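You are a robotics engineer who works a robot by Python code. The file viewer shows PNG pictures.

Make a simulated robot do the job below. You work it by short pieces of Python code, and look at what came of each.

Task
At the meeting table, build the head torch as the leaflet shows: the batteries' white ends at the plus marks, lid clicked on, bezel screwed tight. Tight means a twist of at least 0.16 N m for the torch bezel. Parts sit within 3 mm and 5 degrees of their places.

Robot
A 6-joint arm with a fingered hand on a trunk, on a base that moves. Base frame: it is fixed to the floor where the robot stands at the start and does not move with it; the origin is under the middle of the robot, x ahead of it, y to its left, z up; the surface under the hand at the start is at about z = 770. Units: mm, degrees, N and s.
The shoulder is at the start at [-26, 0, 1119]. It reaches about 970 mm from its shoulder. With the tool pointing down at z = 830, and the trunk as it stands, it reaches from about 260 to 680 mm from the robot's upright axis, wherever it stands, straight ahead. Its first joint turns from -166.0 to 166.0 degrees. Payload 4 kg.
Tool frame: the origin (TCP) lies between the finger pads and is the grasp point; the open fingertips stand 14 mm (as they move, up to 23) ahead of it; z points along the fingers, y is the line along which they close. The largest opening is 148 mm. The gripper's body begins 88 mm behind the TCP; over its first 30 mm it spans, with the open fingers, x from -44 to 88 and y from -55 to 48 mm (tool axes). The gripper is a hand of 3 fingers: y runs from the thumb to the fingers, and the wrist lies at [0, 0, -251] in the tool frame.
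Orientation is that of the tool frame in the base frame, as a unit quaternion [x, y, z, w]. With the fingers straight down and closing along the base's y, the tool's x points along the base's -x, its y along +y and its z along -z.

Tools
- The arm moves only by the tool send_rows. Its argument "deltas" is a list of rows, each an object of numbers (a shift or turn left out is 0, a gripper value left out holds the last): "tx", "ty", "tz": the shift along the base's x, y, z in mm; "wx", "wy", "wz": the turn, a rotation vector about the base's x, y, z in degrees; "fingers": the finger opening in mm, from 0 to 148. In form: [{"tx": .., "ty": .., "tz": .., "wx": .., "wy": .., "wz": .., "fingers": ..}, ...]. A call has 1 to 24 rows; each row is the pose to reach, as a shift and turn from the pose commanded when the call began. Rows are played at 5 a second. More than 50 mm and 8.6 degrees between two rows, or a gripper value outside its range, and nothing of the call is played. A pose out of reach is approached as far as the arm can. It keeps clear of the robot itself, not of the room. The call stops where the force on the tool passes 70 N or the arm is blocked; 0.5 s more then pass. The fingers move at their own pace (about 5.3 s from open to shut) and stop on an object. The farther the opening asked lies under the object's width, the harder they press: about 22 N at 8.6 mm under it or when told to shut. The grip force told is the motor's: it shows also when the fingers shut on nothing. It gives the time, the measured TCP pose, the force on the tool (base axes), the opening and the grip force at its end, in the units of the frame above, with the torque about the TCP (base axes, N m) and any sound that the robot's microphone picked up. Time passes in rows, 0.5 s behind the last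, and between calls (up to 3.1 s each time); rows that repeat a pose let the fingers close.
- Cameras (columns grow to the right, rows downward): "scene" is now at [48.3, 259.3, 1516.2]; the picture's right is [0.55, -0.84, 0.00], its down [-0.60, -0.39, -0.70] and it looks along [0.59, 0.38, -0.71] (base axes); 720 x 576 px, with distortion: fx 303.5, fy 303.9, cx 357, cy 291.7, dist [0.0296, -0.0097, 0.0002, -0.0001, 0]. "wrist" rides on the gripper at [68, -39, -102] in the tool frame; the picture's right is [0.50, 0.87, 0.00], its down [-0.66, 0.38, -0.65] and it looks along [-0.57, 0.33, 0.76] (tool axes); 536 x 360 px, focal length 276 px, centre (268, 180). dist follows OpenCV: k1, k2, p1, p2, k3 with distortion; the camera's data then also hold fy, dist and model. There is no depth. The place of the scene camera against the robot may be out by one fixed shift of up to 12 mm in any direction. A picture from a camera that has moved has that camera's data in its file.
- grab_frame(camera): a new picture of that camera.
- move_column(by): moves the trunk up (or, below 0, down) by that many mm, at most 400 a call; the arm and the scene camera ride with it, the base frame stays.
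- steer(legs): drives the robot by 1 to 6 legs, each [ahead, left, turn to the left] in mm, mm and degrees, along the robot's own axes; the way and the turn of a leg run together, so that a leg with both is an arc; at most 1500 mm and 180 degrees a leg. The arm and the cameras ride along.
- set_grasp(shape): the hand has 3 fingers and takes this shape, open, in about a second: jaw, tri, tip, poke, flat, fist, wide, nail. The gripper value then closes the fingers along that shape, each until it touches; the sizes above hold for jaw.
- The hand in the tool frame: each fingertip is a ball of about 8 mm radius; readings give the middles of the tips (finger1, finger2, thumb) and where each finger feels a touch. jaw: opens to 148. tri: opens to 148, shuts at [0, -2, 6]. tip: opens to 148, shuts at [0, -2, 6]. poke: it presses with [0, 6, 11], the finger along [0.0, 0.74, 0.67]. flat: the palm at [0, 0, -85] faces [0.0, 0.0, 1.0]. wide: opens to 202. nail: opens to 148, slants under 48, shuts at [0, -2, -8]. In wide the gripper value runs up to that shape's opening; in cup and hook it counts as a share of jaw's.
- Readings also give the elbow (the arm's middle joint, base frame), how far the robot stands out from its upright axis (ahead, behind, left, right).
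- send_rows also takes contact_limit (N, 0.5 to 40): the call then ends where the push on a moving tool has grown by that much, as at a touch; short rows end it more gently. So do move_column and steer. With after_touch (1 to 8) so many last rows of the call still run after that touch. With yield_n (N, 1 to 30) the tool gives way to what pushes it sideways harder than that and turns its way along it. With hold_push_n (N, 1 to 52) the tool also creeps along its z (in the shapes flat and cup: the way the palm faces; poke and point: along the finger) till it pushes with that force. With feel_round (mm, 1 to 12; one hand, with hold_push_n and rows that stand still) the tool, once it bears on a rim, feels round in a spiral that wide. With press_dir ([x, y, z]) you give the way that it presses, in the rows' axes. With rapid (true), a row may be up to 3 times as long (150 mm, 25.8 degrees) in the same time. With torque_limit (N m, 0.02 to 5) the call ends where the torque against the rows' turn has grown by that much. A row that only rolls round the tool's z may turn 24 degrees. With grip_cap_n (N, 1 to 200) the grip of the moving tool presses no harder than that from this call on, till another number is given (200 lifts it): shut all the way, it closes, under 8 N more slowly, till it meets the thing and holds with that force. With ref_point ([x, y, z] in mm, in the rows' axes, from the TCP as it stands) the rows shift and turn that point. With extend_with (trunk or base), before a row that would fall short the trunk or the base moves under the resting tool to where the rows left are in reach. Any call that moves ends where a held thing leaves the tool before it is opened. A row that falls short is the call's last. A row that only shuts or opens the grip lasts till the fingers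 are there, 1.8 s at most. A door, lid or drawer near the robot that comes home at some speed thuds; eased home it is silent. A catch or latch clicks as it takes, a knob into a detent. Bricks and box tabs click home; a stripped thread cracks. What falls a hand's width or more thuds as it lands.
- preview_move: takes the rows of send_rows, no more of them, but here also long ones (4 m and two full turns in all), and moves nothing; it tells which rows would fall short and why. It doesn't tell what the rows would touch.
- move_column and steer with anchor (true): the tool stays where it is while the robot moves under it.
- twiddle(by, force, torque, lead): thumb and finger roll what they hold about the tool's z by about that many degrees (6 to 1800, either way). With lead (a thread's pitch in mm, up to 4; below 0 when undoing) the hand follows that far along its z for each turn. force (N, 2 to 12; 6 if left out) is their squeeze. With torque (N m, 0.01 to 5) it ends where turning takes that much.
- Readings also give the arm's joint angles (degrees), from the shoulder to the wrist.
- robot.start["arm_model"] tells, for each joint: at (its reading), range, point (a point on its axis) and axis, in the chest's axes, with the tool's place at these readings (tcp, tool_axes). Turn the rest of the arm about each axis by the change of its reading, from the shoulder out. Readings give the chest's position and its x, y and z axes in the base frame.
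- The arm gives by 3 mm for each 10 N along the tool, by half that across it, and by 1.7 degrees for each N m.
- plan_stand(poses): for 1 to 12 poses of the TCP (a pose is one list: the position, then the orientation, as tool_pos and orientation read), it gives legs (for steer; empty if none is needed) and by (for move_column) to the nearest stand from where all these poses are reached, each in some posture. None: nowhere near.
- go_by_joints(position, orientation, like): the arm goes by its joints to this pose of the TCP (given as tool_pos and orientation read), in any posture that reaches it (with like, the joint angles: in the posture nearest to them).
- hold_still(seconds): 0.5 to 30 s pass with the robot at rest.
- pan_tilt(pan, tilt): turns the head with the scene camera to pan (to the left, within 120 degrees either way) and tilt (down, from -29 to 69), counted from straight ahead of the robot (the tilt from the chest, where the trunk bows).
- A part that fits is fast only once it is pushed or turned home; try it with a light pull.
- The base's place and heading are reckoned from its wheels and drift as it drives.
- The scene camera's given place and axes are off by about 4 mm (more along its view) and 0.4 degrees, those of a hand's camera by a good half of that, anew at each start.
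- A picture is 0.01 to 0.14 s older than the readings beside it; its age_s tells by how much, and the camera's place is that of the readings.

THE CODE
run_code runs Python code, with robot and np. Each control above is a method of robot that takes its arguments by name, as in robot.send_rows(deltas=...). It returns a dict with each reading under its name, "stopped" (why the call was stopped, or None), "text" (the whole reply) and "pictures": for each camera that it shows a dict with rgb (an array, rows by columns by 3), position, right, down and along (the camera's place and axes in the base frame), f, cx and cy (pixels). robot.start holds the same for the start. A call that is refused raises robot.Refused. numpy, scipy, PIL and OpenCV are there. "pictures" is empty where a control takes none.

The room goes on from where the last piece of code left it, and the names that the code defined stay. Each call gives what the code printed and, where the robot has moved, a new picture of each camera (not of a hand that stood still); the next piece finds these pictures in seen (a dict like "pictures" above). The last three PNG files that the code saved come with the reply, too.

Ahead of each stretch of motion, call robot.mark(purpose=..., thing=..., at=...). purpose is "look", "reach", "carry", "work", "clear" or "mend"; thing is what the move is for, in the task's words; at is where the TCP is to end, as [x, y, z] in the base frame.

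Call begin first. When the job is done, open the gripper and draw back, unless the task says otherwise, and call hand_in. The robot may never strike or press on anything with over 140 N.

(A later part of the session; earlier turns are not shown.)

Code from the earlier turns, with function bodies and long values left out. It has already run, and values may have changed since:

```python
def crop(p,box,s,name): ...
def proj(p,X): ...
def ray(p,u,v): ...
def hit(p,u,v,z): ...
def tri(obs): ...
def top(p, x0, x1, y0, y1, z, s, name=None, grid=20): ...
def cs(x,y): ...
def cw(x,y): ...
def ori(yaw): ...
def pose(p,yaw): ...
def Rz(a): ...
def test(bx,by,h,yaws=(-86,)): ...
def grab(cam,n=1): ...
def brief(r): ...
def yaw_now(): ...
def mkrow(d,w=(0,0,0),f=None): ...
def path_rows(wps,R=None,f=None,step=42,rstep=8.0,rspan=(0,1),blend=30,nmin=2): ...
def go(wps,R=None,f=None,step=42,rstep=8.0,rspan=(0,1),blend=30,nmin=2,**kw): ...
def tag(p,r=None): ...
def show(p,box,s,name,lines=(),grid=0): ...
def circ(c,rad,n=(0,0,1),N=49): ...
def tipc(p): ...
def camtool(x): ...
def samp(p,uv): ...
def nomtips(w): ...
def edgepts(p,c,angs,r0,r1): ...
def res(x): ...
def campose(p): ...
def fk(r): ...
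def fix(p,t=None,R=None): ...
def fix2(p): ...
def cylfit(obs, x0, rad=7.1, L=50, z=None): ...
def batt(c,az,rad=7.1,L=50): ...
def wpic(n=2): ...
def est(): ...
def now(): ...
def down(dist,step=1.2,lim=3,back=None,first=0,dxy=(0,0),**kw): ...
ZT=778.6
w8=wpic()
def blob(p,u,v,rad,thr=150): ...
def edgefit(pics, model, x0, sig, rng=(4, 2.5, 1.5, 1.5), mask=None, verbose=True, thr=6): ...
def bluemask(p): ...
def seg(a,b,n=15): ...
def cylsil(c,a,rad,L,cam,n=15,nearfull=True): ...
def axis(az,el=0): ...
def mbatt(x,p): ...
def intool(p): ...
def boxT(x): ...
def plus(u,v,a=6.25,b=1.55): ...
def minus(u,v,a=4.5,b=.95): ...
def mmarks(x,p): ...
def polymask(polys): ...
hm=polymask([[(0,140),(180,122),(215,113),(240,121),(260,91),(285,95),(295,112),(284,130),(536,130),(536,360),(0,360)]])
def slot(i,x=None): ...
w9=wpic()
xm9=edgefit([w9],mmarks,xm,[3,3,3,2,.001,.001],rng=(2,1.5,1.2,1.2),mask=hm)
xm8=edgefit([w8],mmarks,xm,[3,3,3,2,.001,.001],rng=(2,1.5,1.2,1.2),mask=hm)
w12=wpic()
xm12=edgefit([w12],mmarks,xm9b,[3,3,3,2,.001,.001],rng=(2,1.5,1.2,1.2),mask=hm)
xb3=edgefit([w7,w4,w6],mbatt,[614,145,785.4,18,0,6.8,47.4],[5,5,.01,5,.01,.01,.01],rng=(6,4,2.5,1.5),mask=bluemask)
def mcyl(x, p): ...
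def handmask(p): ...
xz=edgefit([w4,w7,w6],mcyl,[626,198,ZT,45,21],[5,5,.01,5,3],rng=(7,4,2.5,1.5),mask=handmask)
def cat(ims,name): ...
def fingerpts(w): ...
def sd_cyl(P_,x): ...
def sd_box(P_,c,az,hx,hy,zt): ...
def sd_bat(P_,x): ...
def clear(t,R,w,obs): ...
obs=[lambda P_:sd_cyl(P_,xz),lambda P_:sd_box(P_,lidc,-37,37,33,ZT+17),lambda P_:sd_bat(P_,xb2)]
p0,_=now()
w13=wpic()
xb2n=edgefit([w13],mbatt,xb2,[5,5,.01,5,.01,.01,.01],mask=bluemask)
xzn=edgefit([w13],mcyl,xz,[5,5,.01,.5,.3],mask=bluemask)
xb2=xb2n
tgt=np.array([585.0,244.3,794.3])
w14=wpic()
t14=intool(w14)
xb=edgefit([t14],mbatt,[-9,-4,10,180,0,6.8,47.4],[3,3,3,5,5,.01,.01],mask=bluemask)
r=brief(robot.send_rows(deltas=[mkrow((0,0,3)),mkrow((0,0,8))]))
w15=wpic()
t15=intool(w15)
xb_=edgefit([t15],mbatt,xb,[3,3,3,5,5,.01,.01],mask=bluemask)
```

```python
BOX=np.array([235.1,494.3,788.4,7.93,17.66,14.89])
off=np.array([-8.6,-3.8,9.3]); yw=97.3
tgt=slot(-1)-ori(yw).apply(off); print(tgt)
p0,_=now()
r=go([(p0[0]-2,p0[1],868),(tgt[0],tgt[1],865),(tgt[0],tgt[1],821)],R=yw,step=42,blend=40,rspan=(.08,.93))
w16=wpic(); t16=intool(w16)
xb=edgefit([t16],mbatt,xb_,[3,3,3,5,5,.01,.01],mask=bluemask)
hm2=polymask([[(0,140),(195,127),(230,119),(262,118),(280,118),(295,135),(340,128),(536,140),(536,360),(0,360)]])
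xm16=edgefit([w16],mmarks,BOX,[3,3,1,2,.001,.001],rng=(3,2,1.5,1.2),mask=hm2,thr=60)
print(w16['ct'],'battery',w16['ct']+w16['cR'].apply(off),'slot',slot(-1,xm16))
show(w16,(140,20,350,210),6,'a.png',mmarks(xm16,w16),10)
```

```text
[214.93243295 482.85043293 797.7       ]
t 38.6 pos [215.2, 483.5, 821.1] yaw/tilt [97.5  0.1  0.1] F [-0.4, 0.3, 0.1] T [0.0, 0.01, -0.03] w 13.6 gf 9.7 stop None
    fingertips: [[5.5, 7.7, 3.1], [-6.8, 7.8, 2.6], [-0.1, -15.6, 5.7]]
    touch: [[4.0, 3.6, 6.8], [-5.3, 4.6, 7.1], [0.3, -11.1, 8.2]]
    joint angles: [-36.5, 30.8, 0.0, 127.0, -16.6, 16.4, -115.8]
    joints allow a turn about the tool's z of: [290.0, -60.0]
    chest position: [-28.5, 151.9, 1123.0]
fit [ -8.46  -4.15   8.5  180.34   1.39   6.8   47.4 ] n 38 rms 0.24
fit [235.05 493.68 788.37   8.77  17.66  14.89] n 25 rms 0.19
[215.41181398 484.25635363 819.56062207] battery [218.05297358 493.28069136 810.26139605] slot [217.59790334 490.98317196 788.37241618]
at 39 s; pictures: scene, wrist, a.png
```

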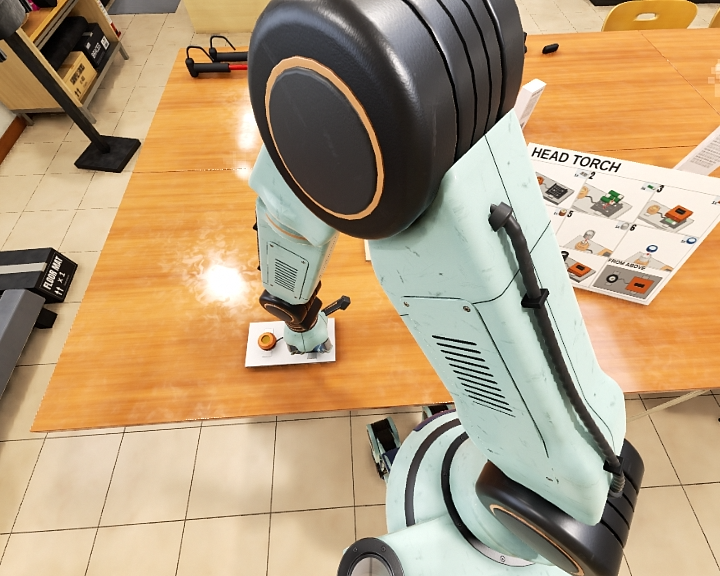

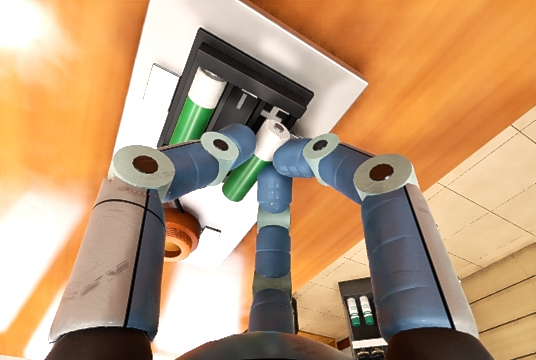

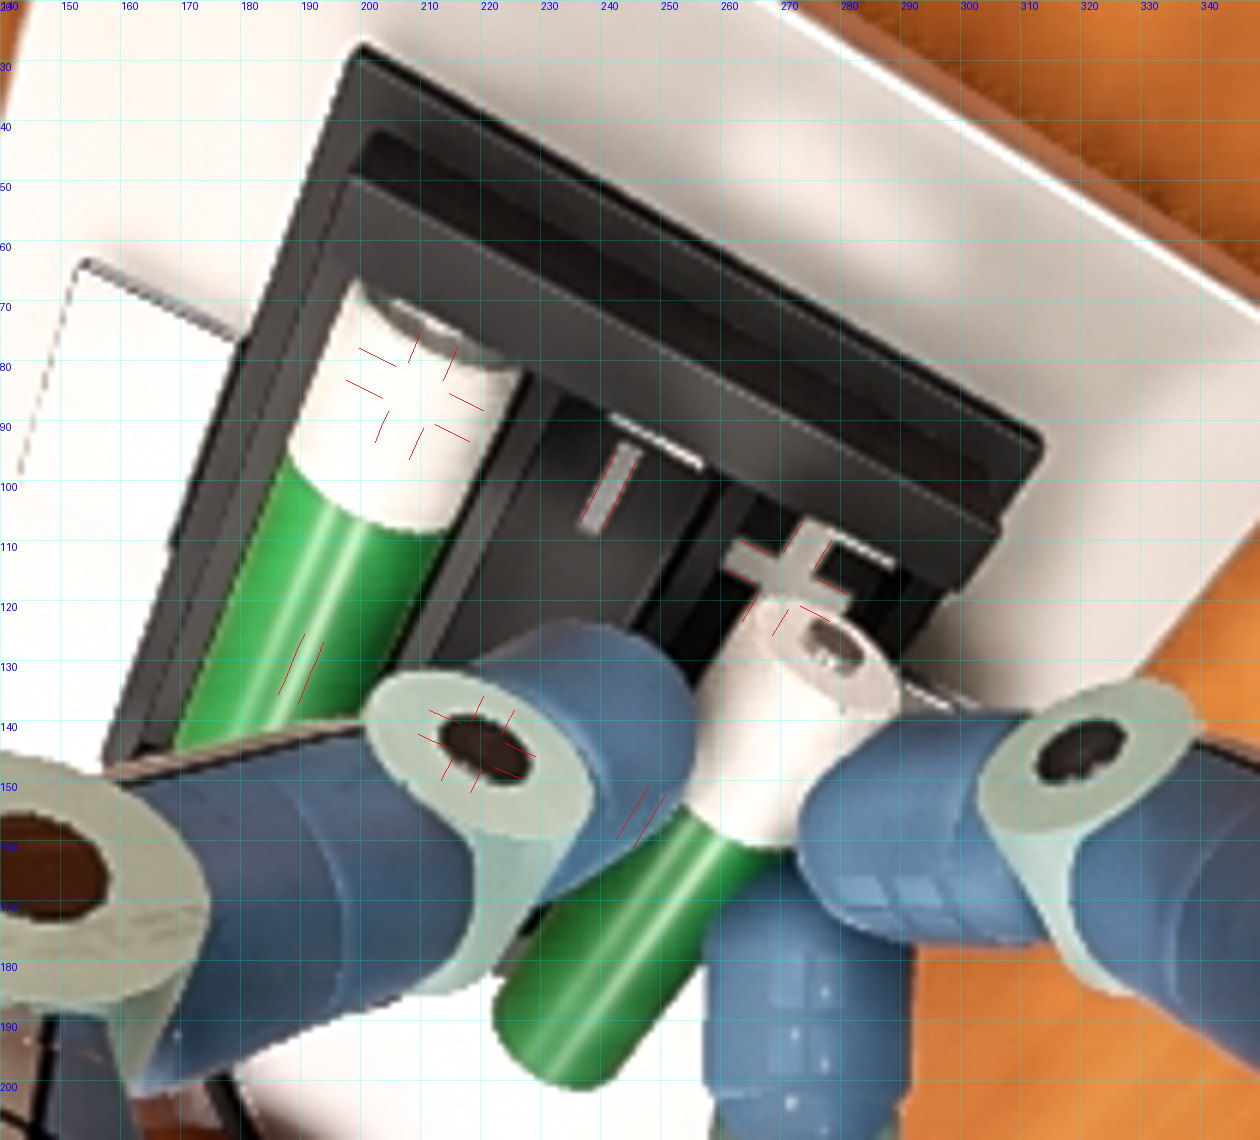

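```python
def boxlines(g,camv):
    bu,bv,hb,eu,v1,v2,he=g; s=np.sign(camv)
    o=[seg((k*bu,-bv+3,0),(k*bu,bv-3,0),20) for k in (1,-1)]
    o.append(seg((-bu+2,s*bv,-hb),(bu-2,s*bv,-hb),20))
    o.append(seg((-bu+2,s*bv,0),(bu-2,s*bv,0),20))
    for k in (1,-1):
        o.append(seg((-eu+1,k*v2,he),(eu-1,k*v2,he),20))
    o.append(seg((-eu+5,s*v1,he),(eu-5,s*v1,he),20))
    for k in (1,-1):
        for j in (1,-1): o.append(seg((j*eu,k*(v1+1),he),(j*eu,k*(v2-1),he),4))
    return o
def mbox(x,p,g=None):
    g=GB if g is None else g; T=boxT(x); cv_=Rz(-x[3]).apply(p['position']-x[:3])[1]
    return [T(L) for L in boxlines(g,cv_)]
xm16=edgefit([w16],mmarks,BOX,[3,3,.3,.1,.001,.001],rng=(3,2,1.5,1.2),mask=hm2,thr=60)
def inbox(X,x): return Rz(-x[3]).apply(X-x[:3]).round(1)
for h in (12,13,14,15):
    print(h,'w8',[inbox(hit(w8,*uv,xm8[2]+h),xm8)[:2] for uv in ((196.7,15.3),(301.5,78),(156.5,127.8),(191.3,30))],'w16',[inbox(hit(w16,*uv,xm16[2]+h),xm16)[:2] for uv in ((198.3,49),(307,108),(300,118.6))])
print('base',[inbox(hit(w8,*uv,xm8[2]),xm8)[:2] for uv in ((308.8,67),(155,119.7))],[inbox(hit(w16,*uv,xm16[2]),xm16)[:2] for uv in ((198.5,29.5),(314.5,95))])
show(w12,(170,0,330,190),6,'a.png',(),10)
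```

```text
fit [235.32 493.48 788.38   7.94  17.66  14.89] n 27 rms 0.22
12 w8 [array([-27.7,  32.6]), array([27.3, 33.1]), array([-27.4, -31.5]), array([-27.7,  26. ])] w16 [array([ 27.6, -32.4]), array([-27.1, -33. ]), array([-27.3, -26.7])]
13 w8 [array([-27.5,  32.9]), array([27. , 33.3]), array([-27.3, -30.8]), array([-27.6,  26.3])] w16 [array([ 27.6, -32.8]), array([-26.7, -33.4]), array([-26.9, -27.1])]
14 w8 [array([-27.4,  33.2]), array([26.7, 33.6]), array([-27.2, -30. ]), array([-27.5,  26.6])] w16 [array([ 27.5, -33.1]), array([-26.3, -33.7]), array([-26.5, -27.5])]
15 w8 [array([-27.3,  33.4]), array([26.4, 33.9]), array([-27.1, -29.3]), array([-27.4,  26.9])] w16 [array([ 27.4, -33.5]), array([-25.9, -34.1]), array([-26.2, -27.9])]
base [array([30.9, 36.7]), array([-30.9, -35.2])] [array([ 31.2, -35.8]), array([-30.8, -36.6])]
at 39 s; pictures: a.png
```

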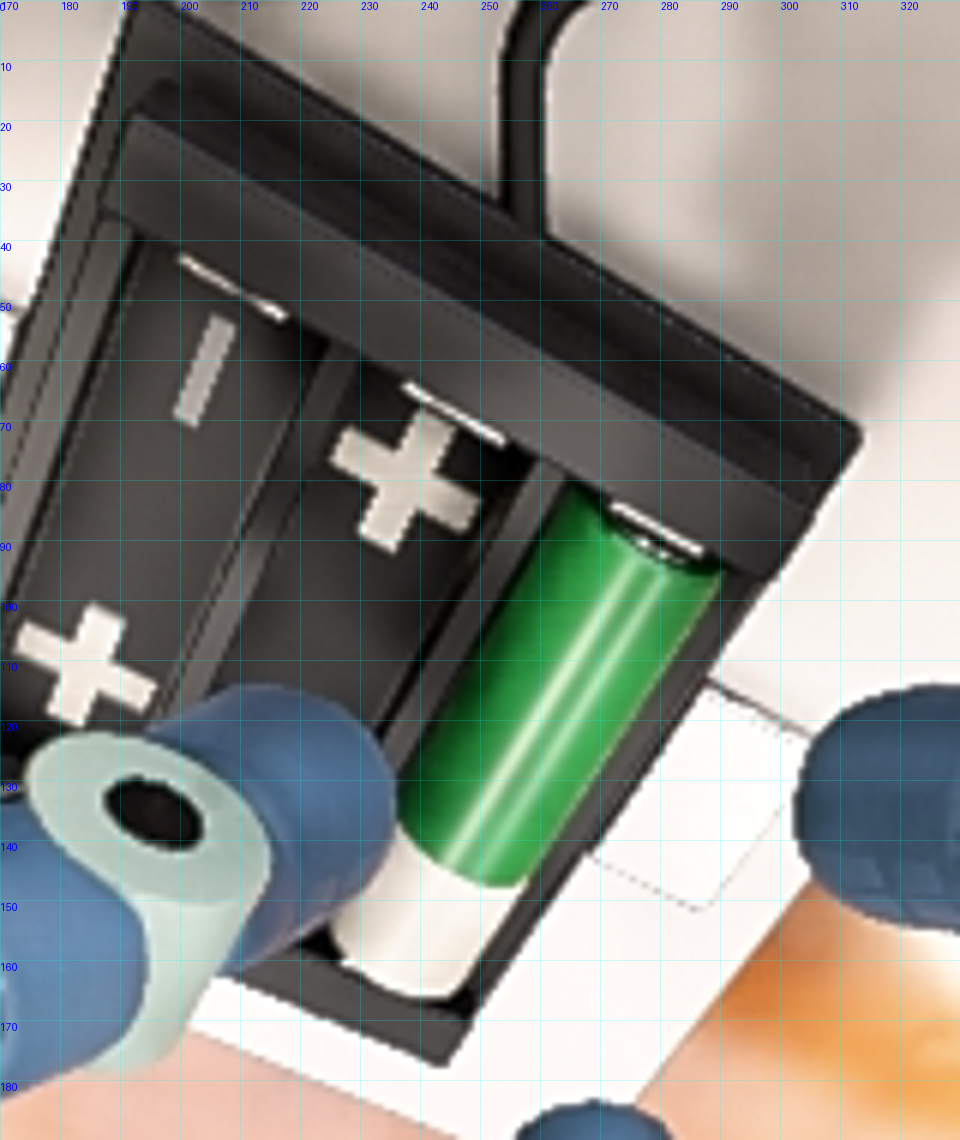

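```python
GB=[31,35.3,3,27.6,26,32.3,11]
xm16=edgefit([w16],lambda x,p:mbox(x,p)+mmarks(x,p)[:8]+mmarks(x,p)[26:28],xm16,[3,3,1,.5,.001,.001],rng=(2,1.5,1.2),mask=hm2,thr=12)
def rel(p,x):
    q=dict(p); R=Rz(-x[3]); q['position']=R.apply(p['position']-x[:3])
    for k in ('right','down','along'): q[k]=R.apply(p[k])
    return q
def mband(x,p):
    c=np.array(x[:3]); d=p['position']-c; t0=np.arctan2(d[0],d[2]); t=t0+np.linspace(-1.1,1.1,15)
    return [c+6.85*np.c_[np.sin(t),0*t,np.cos(t)]]+cylsil(c,[0,1.,0],6.85,20,p['position'])[:2]
edgefit([rel(w12,xm12),rel(w16,xm16)],mband,[18,-10,7],[3,3,3],mask=bluemask)
d=slot(-1,xm16)-(w16['ct']+w16['cR'].apply(off)); print(d)
r=brief(robot.send_rows(deltas=[mkrow((d[0],d[1],-z)) for z in (0,1,2.5,4,5.5,7,8.5,10,11,12)],contact_limit=3))
w17=wpic(); print(w17['ct'])
xm17=edgefit([w17],mbox,xm16,[3,3,1,.5,.001,.001],rng=(3,2,1.5,1.2),mask=hm2,thr=12)
xb=edgefit([intool(w17)],mbatt,xb_,[3,3,3,5,5,.01,.01],mask=bluemask)
print('battery in box',inbox(w17['ct']+w17['cR'].apply(off),xm17))
show(w17,(140,20,350,210),5,'a.png',mbox(xm17,w17),0)
```

```text
fit [235.66 492.91 789.94   8.18  17.66  14.89] n 130 rms 0.3
fit [17.8  -9.63  6.79] n 66 rms 0.4
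[  0.12433637  -2.88656375 -20.32615692]
t 40.8 pos [215.0, 481.4, 810.1] yaw/tilt [97.5  0.1  0.1] F [-0.1, 1.2, -1.2] T [0.0, 0.03, 0.0] w 13.5 gf 10.0 stop None
    fingertips: [[5.5, 7.7, 3.1], [-6.8, 7.8, 2.6], [-0.1, -15.6, 5.7]]
    touch: [[3.6, 4.2, 7.0], [-4.8, 3.9, 7.1], [0.2, -11.1, 8.1]]
    joint angles: [-36.1, 32.5, 0.0, 127.2, -18.5, 14.6, -114.3]
    joints allow a turn about the tool's z of: [290.0, -60.0]
    chest position: [-28.5, 151.9, 1122.9]
[215.25001256 481.572213   808.90640692]
fit [235.29 492.94 790.8    8.2   17.66  14.89] n 93 rms 0.33
fit [ -8.35  -4.7    7.45 180.48   4.07   6.8   47.4 ] n 32 rms 0.51
battery in box [-17.6   0.2   8.8]
at 41 s; pictures: scene, wrist, a.png
```

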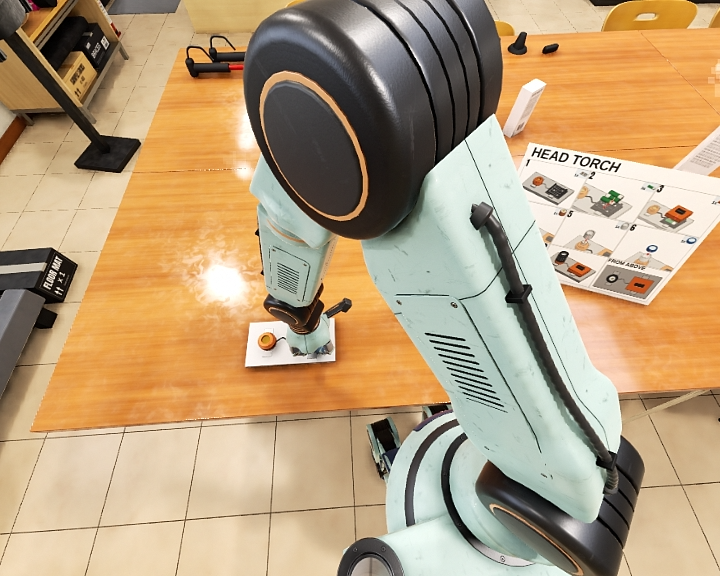

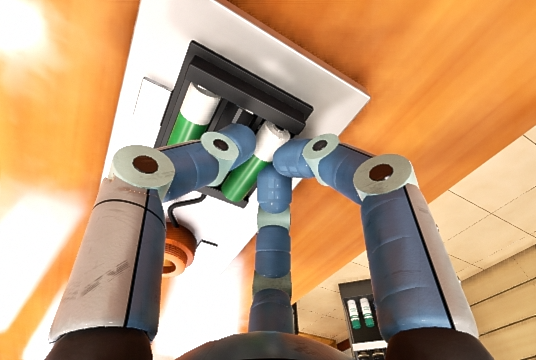

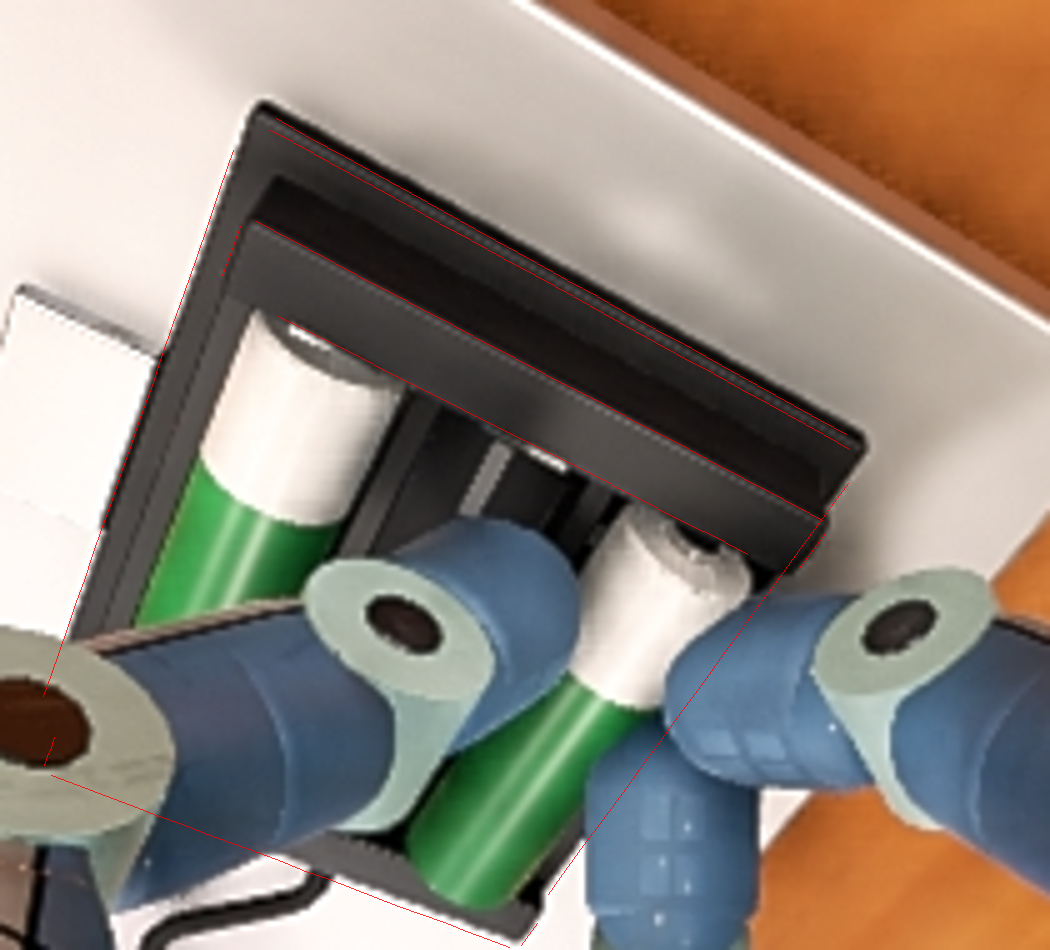

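```python
robot.mark(purpose="clear",thing="second battery",at=[215,481.5,830])
r=brief(robot.send_rows(deltas=[mkrow((0,0,0),f=19),mkrow((0,0,1.5),f=24),mkrow((0,0,3),f=30),mkrow((0,0,5),f=34),mkrow((0,0,11),f=36),mkrow((0,0,24),f=36)]))
w18=wpic()
xm18=edgefit([w18],mbox,BOX,[3,3,.3,.5,.001,.001],rng=(3,2,1.5,1.2),mask=hm,thr=12)
L=[]
for i in (1,-1): L+=mbatt(np.array([*(slot(i,xm18)+[0,0,6.8]),-82.1,0,6.8,47.4]),w18)
show(w18,(140,10,350,210),5,'a.png',L,0)
xb3=edgefit([w13,w14,w15],mbatt,xb3,[5,5,.01,5,.01,.01,.01],rng=(6,4,2.5,1.5),mask=bluemask)
show(w15,(0,0,200,200),4,'b.png',mbatt(xb3,w15),0)
```

```text
t 42.8 pos [215.3, 481.5, 833.2] yaw/tilt [97.5  0.   0.2] F [0.0, -0.3, 0.3] T [0.03, -0.01, 0.03] w 35.8 gf 0.1 stop None
    fingertips: [[22.7, 13.0, 5.8], [-23.0, 13.0, 6.1], [0.2, -25.4, 6.8]]
    joint angles: [-36.4, 28.7, 0.0, 127.9, -15.6, 17.4, -117.0]
    joints allow a turn about the tool's z of: [290.0, -50.0]
    chest position: [-28.8, 151.6, 1123.0]
fit [236.24 492.85 788.59   7.89  17.66  14.89] n 48 rms 0.36
fit [611.85 146.32 785.4   21.32   0.     6.81  47.4 ] n 140 rms 0.47
at 43 s; pictures: scene, wrist, a.png, b.png
```

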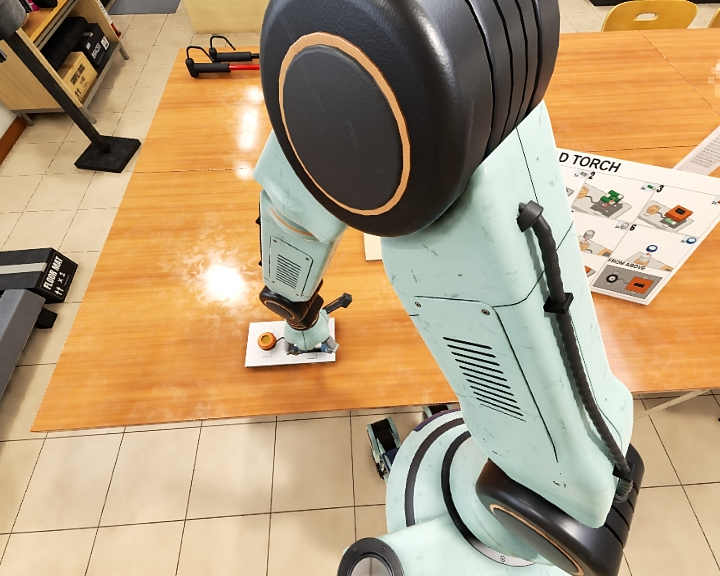

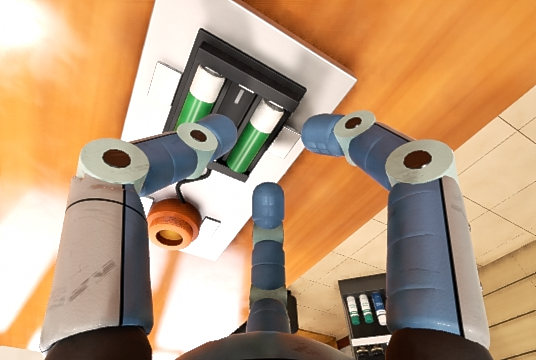

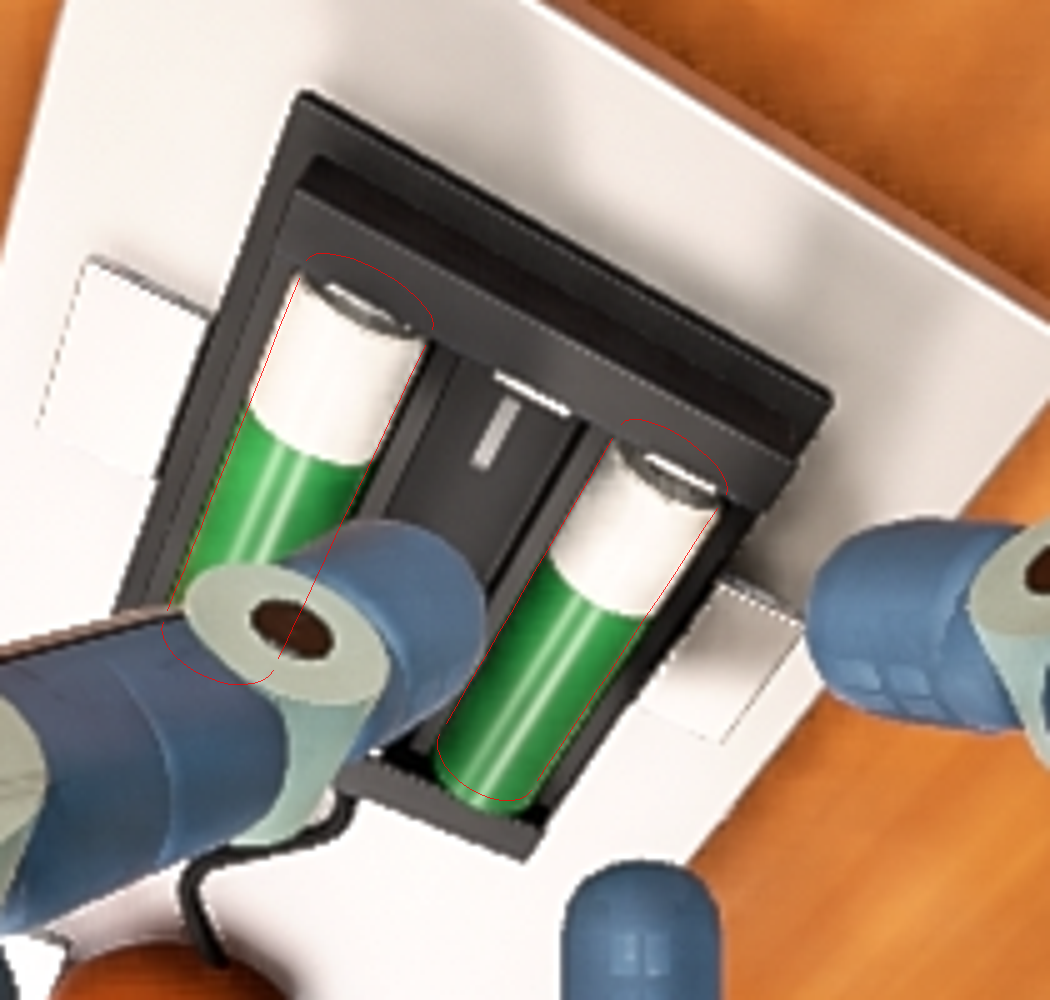

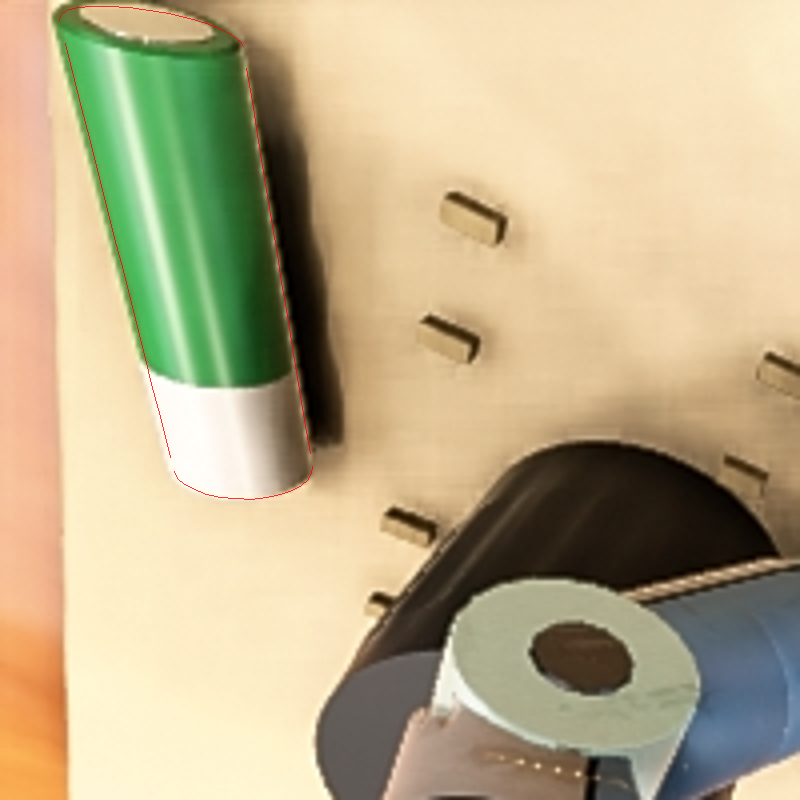

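```python
y3=21.1-180
tgt=xb3[:3]-axis(21.1)*6+ori(y3).apply([0,5.5,0]); tgt[2]=795.3
pegs=[hit(w15,118,55,ZT+2),hit(w15,111.5,86,ZT+2)]; print(pegs)
obs3=[lambda P_:sd_cyl(P_,xzn),lambda P_:sd_bat(P_,xb3)]+[(lambda P_,c=c:sd_box(P_,c,8,1.3,3.2,ZT+2.5)) for c in pegs]
print(tgt,clear(tgt,ori(y3),36,obs3))
robot.mark(purpose="reach",thing="third battery",at=[float(a) for a in tgt])
p0,_=now()
mid=(p0+tgt)/2
r=go([(p0[0]+15,p0[1]-12,868),(mid[0],mid[1],872)],R=-35,f=36,step=45,rstep=8.4,blend=45)
r=go([(tgt[0],tgt[1],872),(tgt[0],tgt[1],845)],R=y3,step=45,rstep=8.4,blend=30,rspan=(0,.95))
w19=wpic()
xb3n=edgefit([w19],mbatt,xb3,[5,5,.01,5,.01,.01,.01],mask=bluemask)
show(w19,(130,20,400,280),4,'a.png',mbatt(xb3n,w19),0); print(w19['ct'])
```

```text
[array([590.75999483, 166.00113807, 780.6       ]), array([606.48364832, 168.23217637, 780.6       ])]
[608.23005252 139.03328651 795.3       ] [8.70814666600073, 3.68648576939521, 1.933760516598129, 2.348953601447052]
t 47.6 pos [410.8, 310.1, 872.7] yaw/tilt [-34.9   0.1   0.3] F [0.8, 0.5, -0.1] T [0.01, 0.02, -0.02] w 35.8 gf 0.0 stop None
    fingertips: [[22.7, 13.0, 5.8], [-23.0, 13.0, 6.1], [0.2, -25.4, 6.8]]
    joint angles: [-0.3, 25.7, 0.0, 117.9, 0.4, 28.5, -35.6]
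    joints allow a turn about the tool's z of: [200.0, -130.0]
    chest position: [-28.5, 151.8, 1123.0]
t 52.5 pos [608.2, 139.5, 844.7] yaw/tilt [-1.589e+02  2.000e-01  1.000e-01] F [-0.1, 0.2, 0.1] T [-0.02, 0.02, 0.01] w 35.8 gf 0.1 stop None
    fingertips: [[22.7, 13.0, 5.8], [-23.0, 13.0, 6.1], [0.2, -25.4, 6.8]]
    joint angles: [21.7, 47.8, 0.0, 77.2, 4.1, 47.9, 64.0]
    joints allow a turn about the tool's z of: [100.0, -230.0]
    chest position: [-28.6, 151.8, 1123.0]
fit [612.21 146.25 785.4   21.48   0.     6.81  47.4 ] n 60 rms 0.34
[608.60653645 139.37016114 843.85873176]
at 53 s; pictures: scene, wrist, a.png
```

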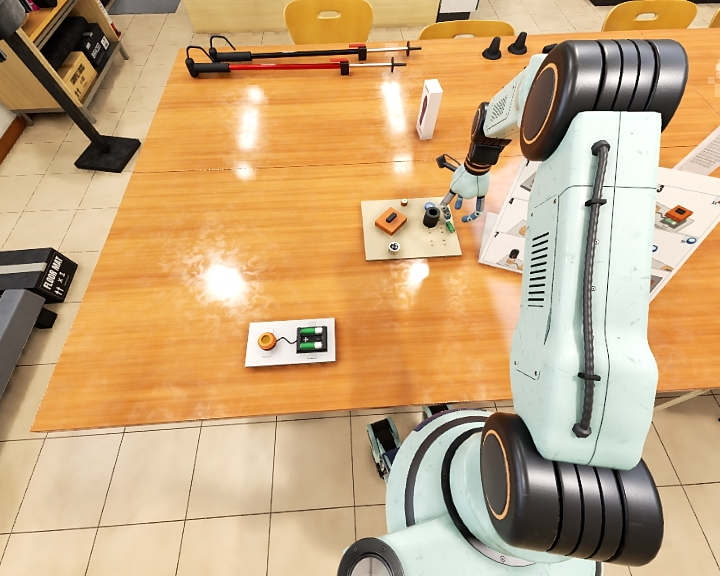

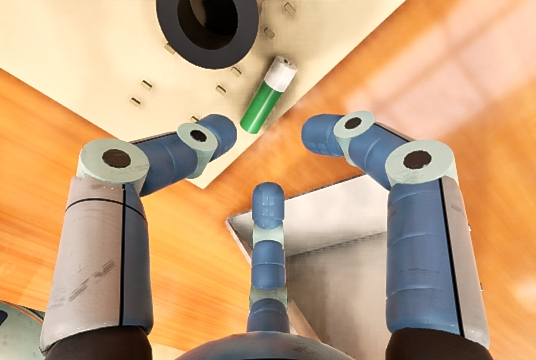

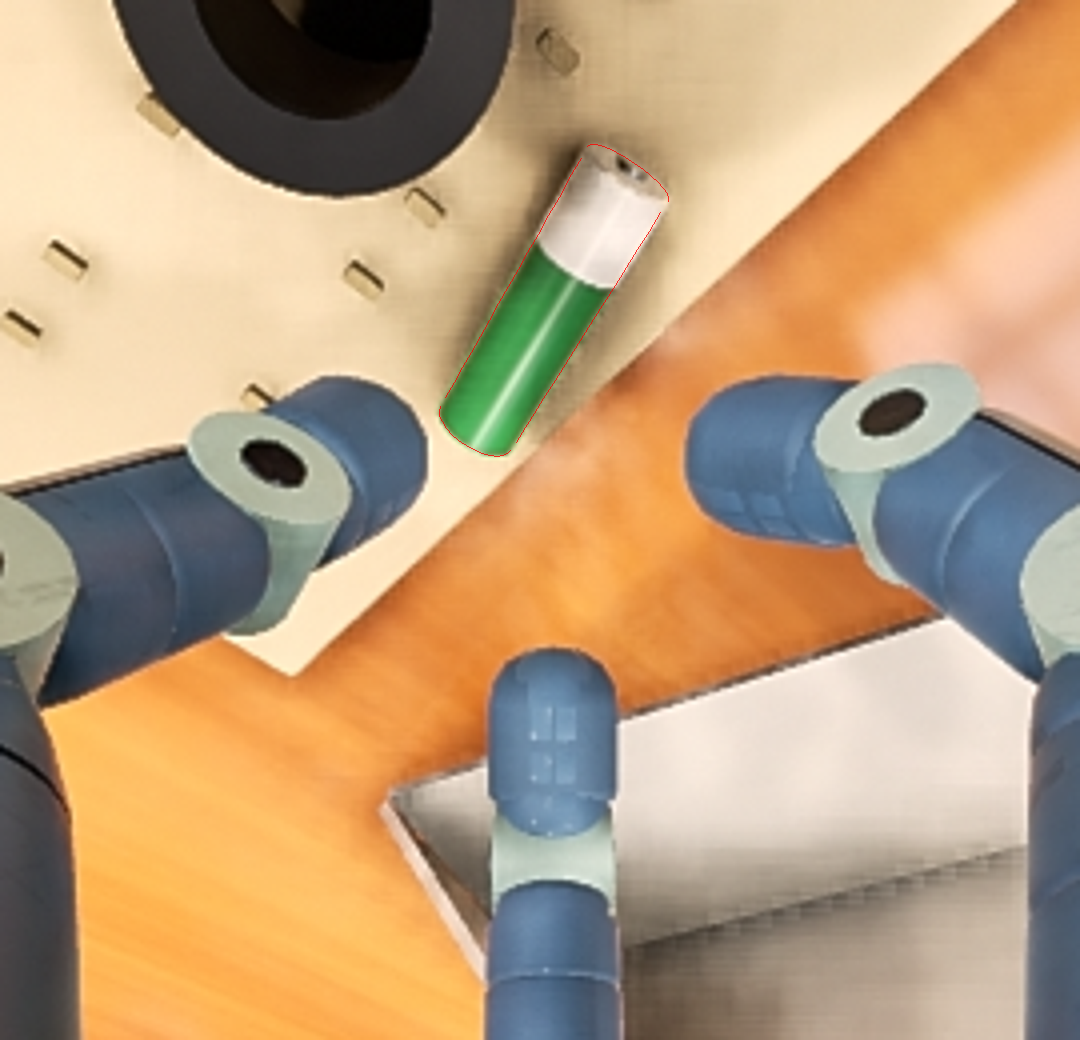

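```python
def descend(tgt,fast_to,lim=3,R=None,slow=2.0):
    r=go([(tgt[0],tgt[1],fast_to)],R=R,step=16)
    p0,_=now(); dz=p0[2]-tgt[2]
    return down(dz,step=slow,first=max(0,dz-5),lim=lim)
r=descend((608.5,138.8,795.2),808)
if r['stopped'] is None:
    r=brief(robot.send_rows(deltas=[mkrow((0,0,0),f=13),mkrow((0,0,0),f=13)],grip_cap_n=10))
w20=wpic(); t20=intool(w20); print(w20['ct'])
xb=edgefit([t20],mbatt,[6,-6.5,9,180,0,6.8,47.4],[3,3,3,5,5,.01,.01],rng=(7,4,2.5,1.5),mask=bluemask)
show(t20,(160,60,380,240),5,'a.png',mbatt(xb,t20))
```

```text
t 53.6 pos [611.0, 139.4, 809.2] yaw/tilt [-1.589e+02  2.000e-01  1.000e-01] F [0.4, -0.2, -0.4] T [0.03, 0.04, -0.01] w 35.8 gf 0.1 stop None
    fingertips: [[22.7, 13.0, 5.8], [-23.0, 13.0, 6.1], [0.2, -25.4, 6.8]]
    joint angles: [21.5, 51.6, 0.0, 76.4, 4.3, 45.0, 63.9]
    joints allow a turn about the tool's z of: [100.0, -230.0]
    chest position: [-28.5, 151.8, 1122.9]
t 55.1 pos [609.8, 138.8, 796.1] yaw/tilt [-1.589e+02  2.000e-01  1.000e-01] F [-0.1, -0.3, 0.2] T [-0.01, -0.03, 0.0] w 35.8 gf 0.2 stop None
    fingertips: [[22.7, 13.0, 5.8], [-23.0, 13.0, 6.1], [0.2, -25.4, 6.8]]
    joint angles: [21.5, 53.0, 0.0, 76.0, 4.4, 44.0, 63.8]
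    joints allow a turn about the tool's z of: [100.0, -230.0]
    chest position: [-28.5, 151.8, 1123.0]
t 56.7 pos [609.6, 138.4, 794.7] yaw/tilt [-1.589e+02  2.000e-01  1.000e-01] F [0.2, 0.7, -0.4] T [-0.03, -0.02, 0.05] w 19.1 gf 9.6 stop None
    mean force: [0.34, 0.06, 0.2]
    fingertips: [[7.6, 8.5, 1.3], [-6.7, 7.8, 1.9], [0.2, -14.7, 5.6]]
    touch: [[5.9, 3.1, 9.6], [-6.2, 4.1, 8.7], [-0.3, -9.8, 6.2]]
    joint angles: [21.5, 53.0, 0.0, 76.0, 4.4, 44.0, 63.8]
    joints allow a turn about the tool's z of: [100.0, -230.0]
    chest position: [-28.6, 151.8, 1123.0]
[609.2862153  138.48653094 794.62793859]
fit [  6.84  -4.87   5.9  178.82   4.43   6.8   47.4 ] n 40 rms 0.18
at 57 s; pictures: scene, wrist, a.png
```

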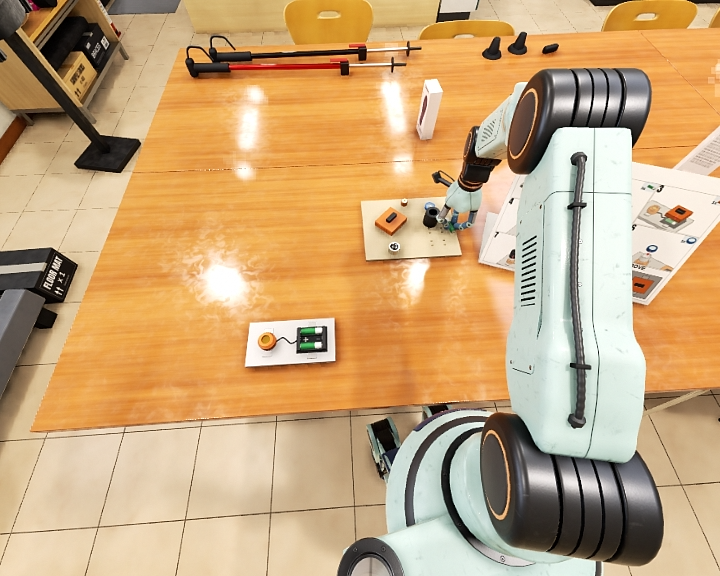

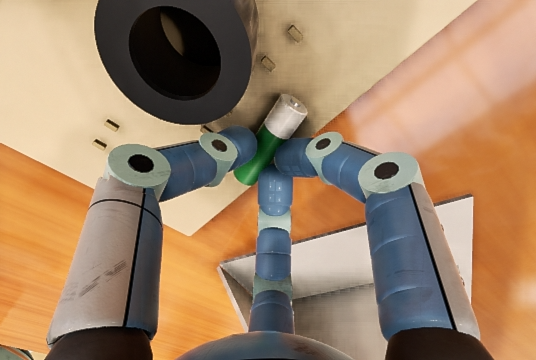

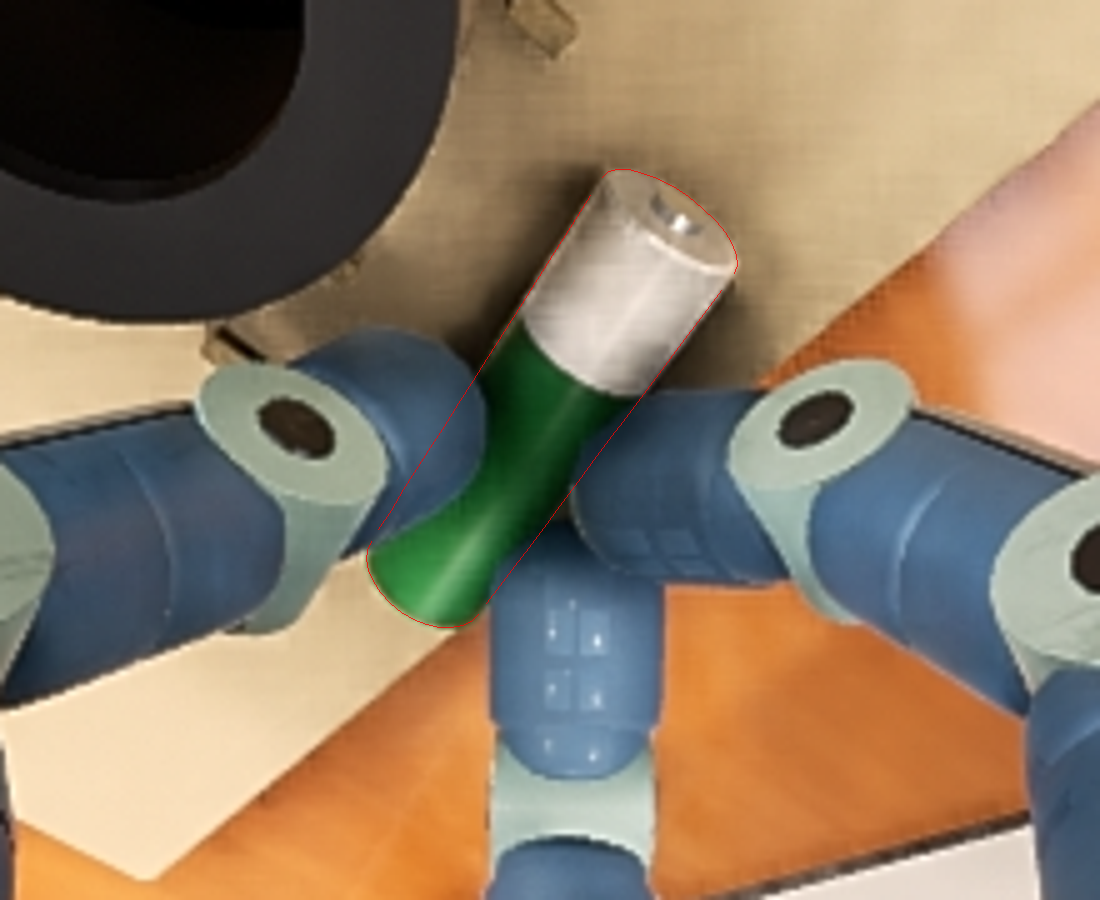

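```python
off=np.array([6.7,-4.0,7.5]); yw=-81.5
tgt=slot(0)-ori(yw).apply(off); print(tgt)
robot.mark(purpose="carry",thing="third battery",at=[float(tgt[0]),float(tgt[1]),815])
p0,_=now()
r=go([(p0[0]-2,p0[1]-2,875),(tgt[0],tgt[1],865),(tgt[0],tgt[1],823)],R=yw,step=44,blend=35,rspan=(.1,.93))
w21=wpic(); t21=intool(w21)
xb=edgefit([t21],mbatt,xb,[3,3,3,5,5,.01,.01],mask=bluemask)
xb0=edgefit([t21],mbatt,[6,-4,7.5,180,0,6.8,47.4],[3,3,3,5,.1,.01,.01],mask=bluemask)
show(t21,(150,0,350,200),5.5,'a.png',mbatt(xb,t21),10)
print(w21['ct'])
```

```text
[240.04638651 488.26483136 795.9       ]
t 61.2 pos [239.6, 488.4, 823.2] yaw/tilt [-81.6  -0.   -0.2] F [0.4, -0.8, -0.6] T [-0.03, 0.03, -0.02] w 17.8 gf 9.7 stop None
    fingertips: [[7.6, 8.5, 1.3], [-6.9, 8.1, 2.4], [0.2, -14.7, 5.6]]
    touch: [[5.6, 3.8, 9.0], [-5.8, 3.7, 8.8], [-0.7, -9.9, 7.1]]
    joint angles: [-34.1, 31.3, 0.0, 123.7, -13.7, 18.9, 57.9]
    joints allow a turn about the tool's z of: [110.0, -230.0]
    chest position: [-28.6, 151.8, 1123.0]
fit [  7.23  -4.9    5.5  178.69   6.01   6.8   47.4 ] n 37 rms 0.2
fit [ 5.7300e+00 -3.7400e+00  9.1000e+00  1.8087e+02  1.0000e-02  6.8000e+00
  4.7400e+01] n 37 rms 0.35
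[239.54055733 488.31081276 822.83197279]
at 61 s; pictures: scene, wrist, a.png
```

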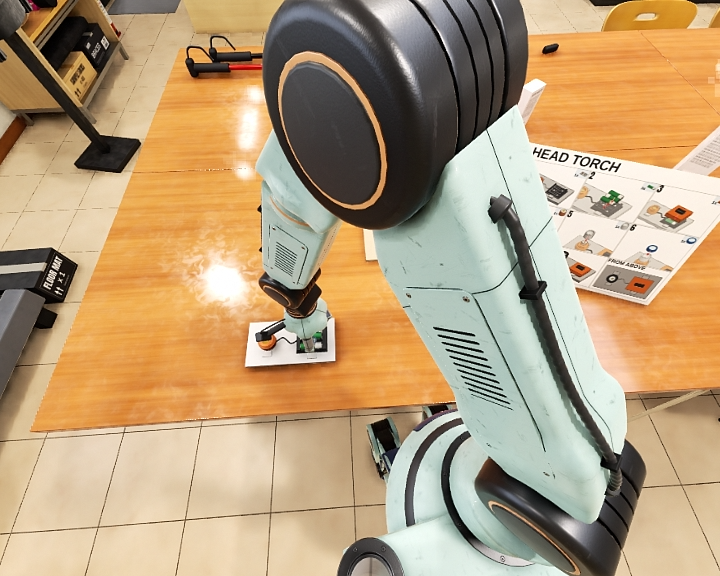

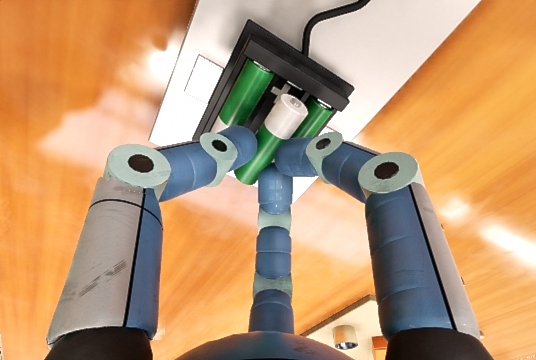

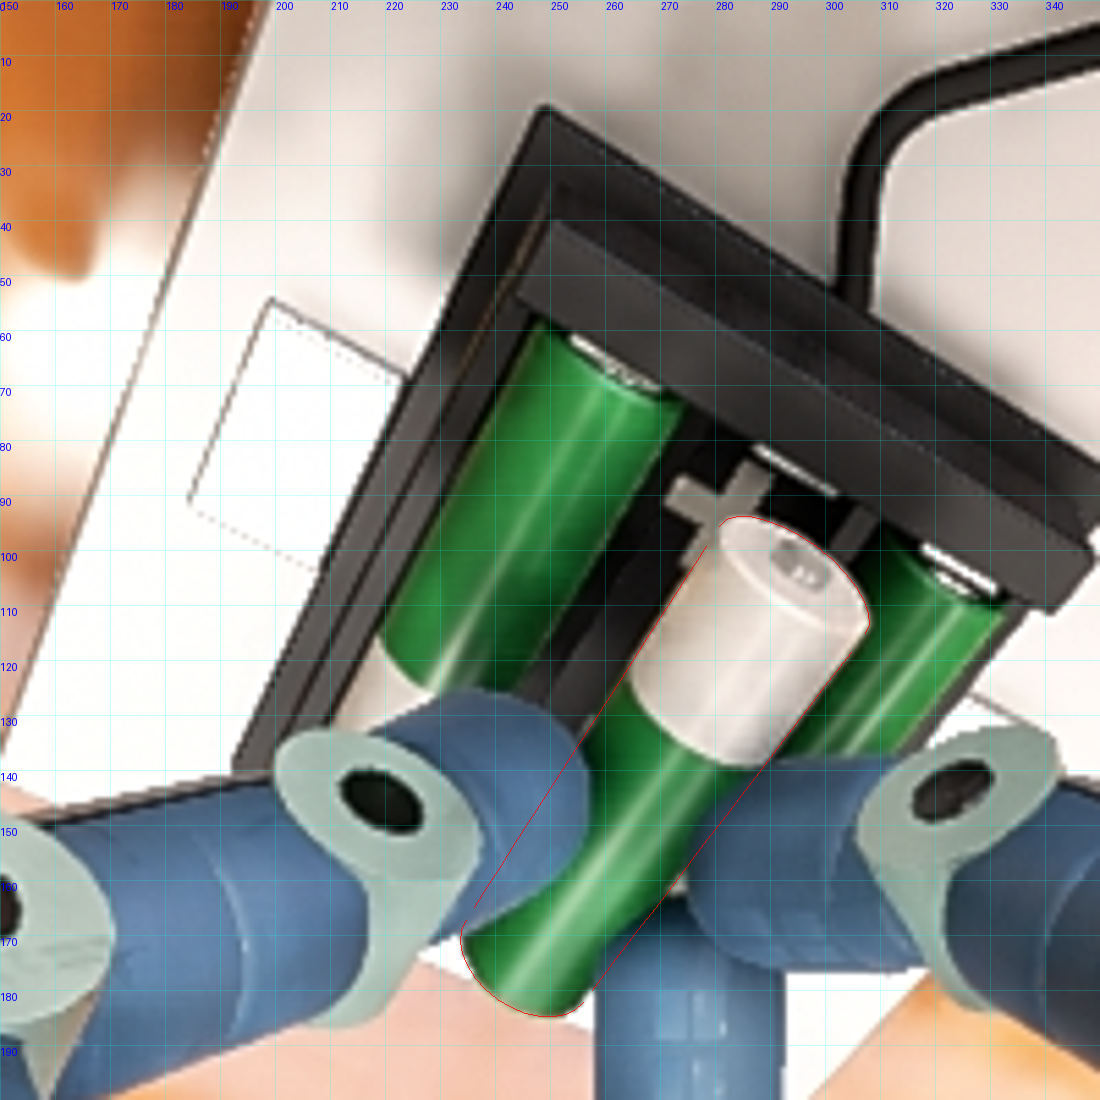

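```python
def boxlines(g,camv):
    bu,bv,hb,eu,v1,v2,he,z0=g; s=np.sign(camv)
    o=[seg((k*bu,-bv+3,z0),(k*bu,bv-3,z0),20) for k in (1,-1)]
    o.append(seg((-bu+2,s*bv,z0-hb),(bu-2,s*bv,z0-hb),20))
    for k in (1,-1):
        o.append(seg((-eu+1,k*v2,he),(eu-1,k*v2,he),20))
    o.append(seg((-eu+5,s*v1,he),(eu-5,s*v1,he),20))
    for k in (1,-1):
        for j in (1,-1): o.append(seg((j*eu,k*(v1+1),he),(j*eu,k*(v2-1),he),4))
    return o
hm3=polymask([[(0,140),(175,118),(215,110),(240,121),(260,91),(285,90),(310,108),(380,105),(536,130),(536,360),(0,360)]])
q8,q9,q12=rel(w8,xm8),rel(w9,xm9),rel(w12,xm12)
hmo=polymask([[(0,140),(175,118),(215,110),(240,121),(238,150),(205,180),(0,360)],[(297,110),(380,105),(536,130),(536,360),(297,160)],[(250,180),(288,180),(288,360),(250,360)]])
GB=edgefit([q8,q9,q12],lambda g,p:boxlines(g,1),[30.7,35.3,3,27.6,26,32.3,11,0],[1,.01,3,1,1,1,2,.01],rng=(2,1.5,1.2),mask=lambda p:hmo(p) if p is q12 else hm3(p),thr=15)
xm21=edgefit([w21],mbox,BOX,[3,3,1,.5,.001,.001],rng=(3,2,1.5,1.2),mask=hm3,thr=15)
xm21b=edgefit([w21],mbox,BOX,[3,3,.01,.5,.001,.001],rng=(3,2,1.5,1.2),mask=hm3,thr=15)
edgefit([w18],mbox,BOX,[3,3,1,.5,.001,.001],rng=(3,2,1.5,1.2),mask=hmo,thr=15)
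def mbatt2(x,p,sgn):
    a=axis(x[3],x[4]); o=mbatt(x,p); c=x[:3]+a*sgn*x[7]
    return o+[cylsil(c,a,x[5],1e-3,p['position'])[2][2:-2]]
x19=edgefit([w19],lambda x,p:mbatt2(x,p,1),[*xb3n,10],[3,3,.01,3,.01,.5,2,2],mask=bluemask)
x13=edgefit([w13],lambda x,p:mbatt2(x,p,1),[*xb2,10],[3,3,.01,3,.01,.5,2,2],mask=bluemask)
g_=(x19[5:]+x13[5:])/2
xb=edgefit([t21,t20],lambda x,p:mbatt2(x,p,-1),[6,-4,8,180,0,*g_],[3,3,3,5,3,.01,.01,.01],mask=bluemask)
for xx in (xm21,xm21b): print(inbox(w21['ct']+w21['cR'].apply(xb[:3]+[.6,0,0]),xx))
show(w21,(170,0,370,200),5,'a.png',mbox(xm21,w21)+mmarks(xm21,w21)[8:16],0)
```

```text
fit [31.37 35.3   8.47 27.94 25.85 32.6  10.92 -0.  ] n 289 rms 0.28
fit [234.44 493.77 788.44   8.06  17.66  14.89] n 78 rms 0.26
fit [234.46 493.76 788.4    8.04  17.66  14.89] n 80 rms 0.27
fit [235.61 494.28 788.47   7.97  17.66  14.89] n 114 rms 0.31
fit [612.19 146.22 785.4   21.5    0.     6.79  47.66   9.25] n 70 rms 0.3
fit [593.94 239.97 785.4  192.24  -0.     6.8   47.94   9.02] n 59 rms 0.3
fit [  5.56  -3.82   8.96 180.16   1.22   6.8   47.8    9.14] n 95 rms 0.35
[ 0.4  0.  25.4]
[ 0.4  0.  25.5]
at 61 s; pictures: a.png
```

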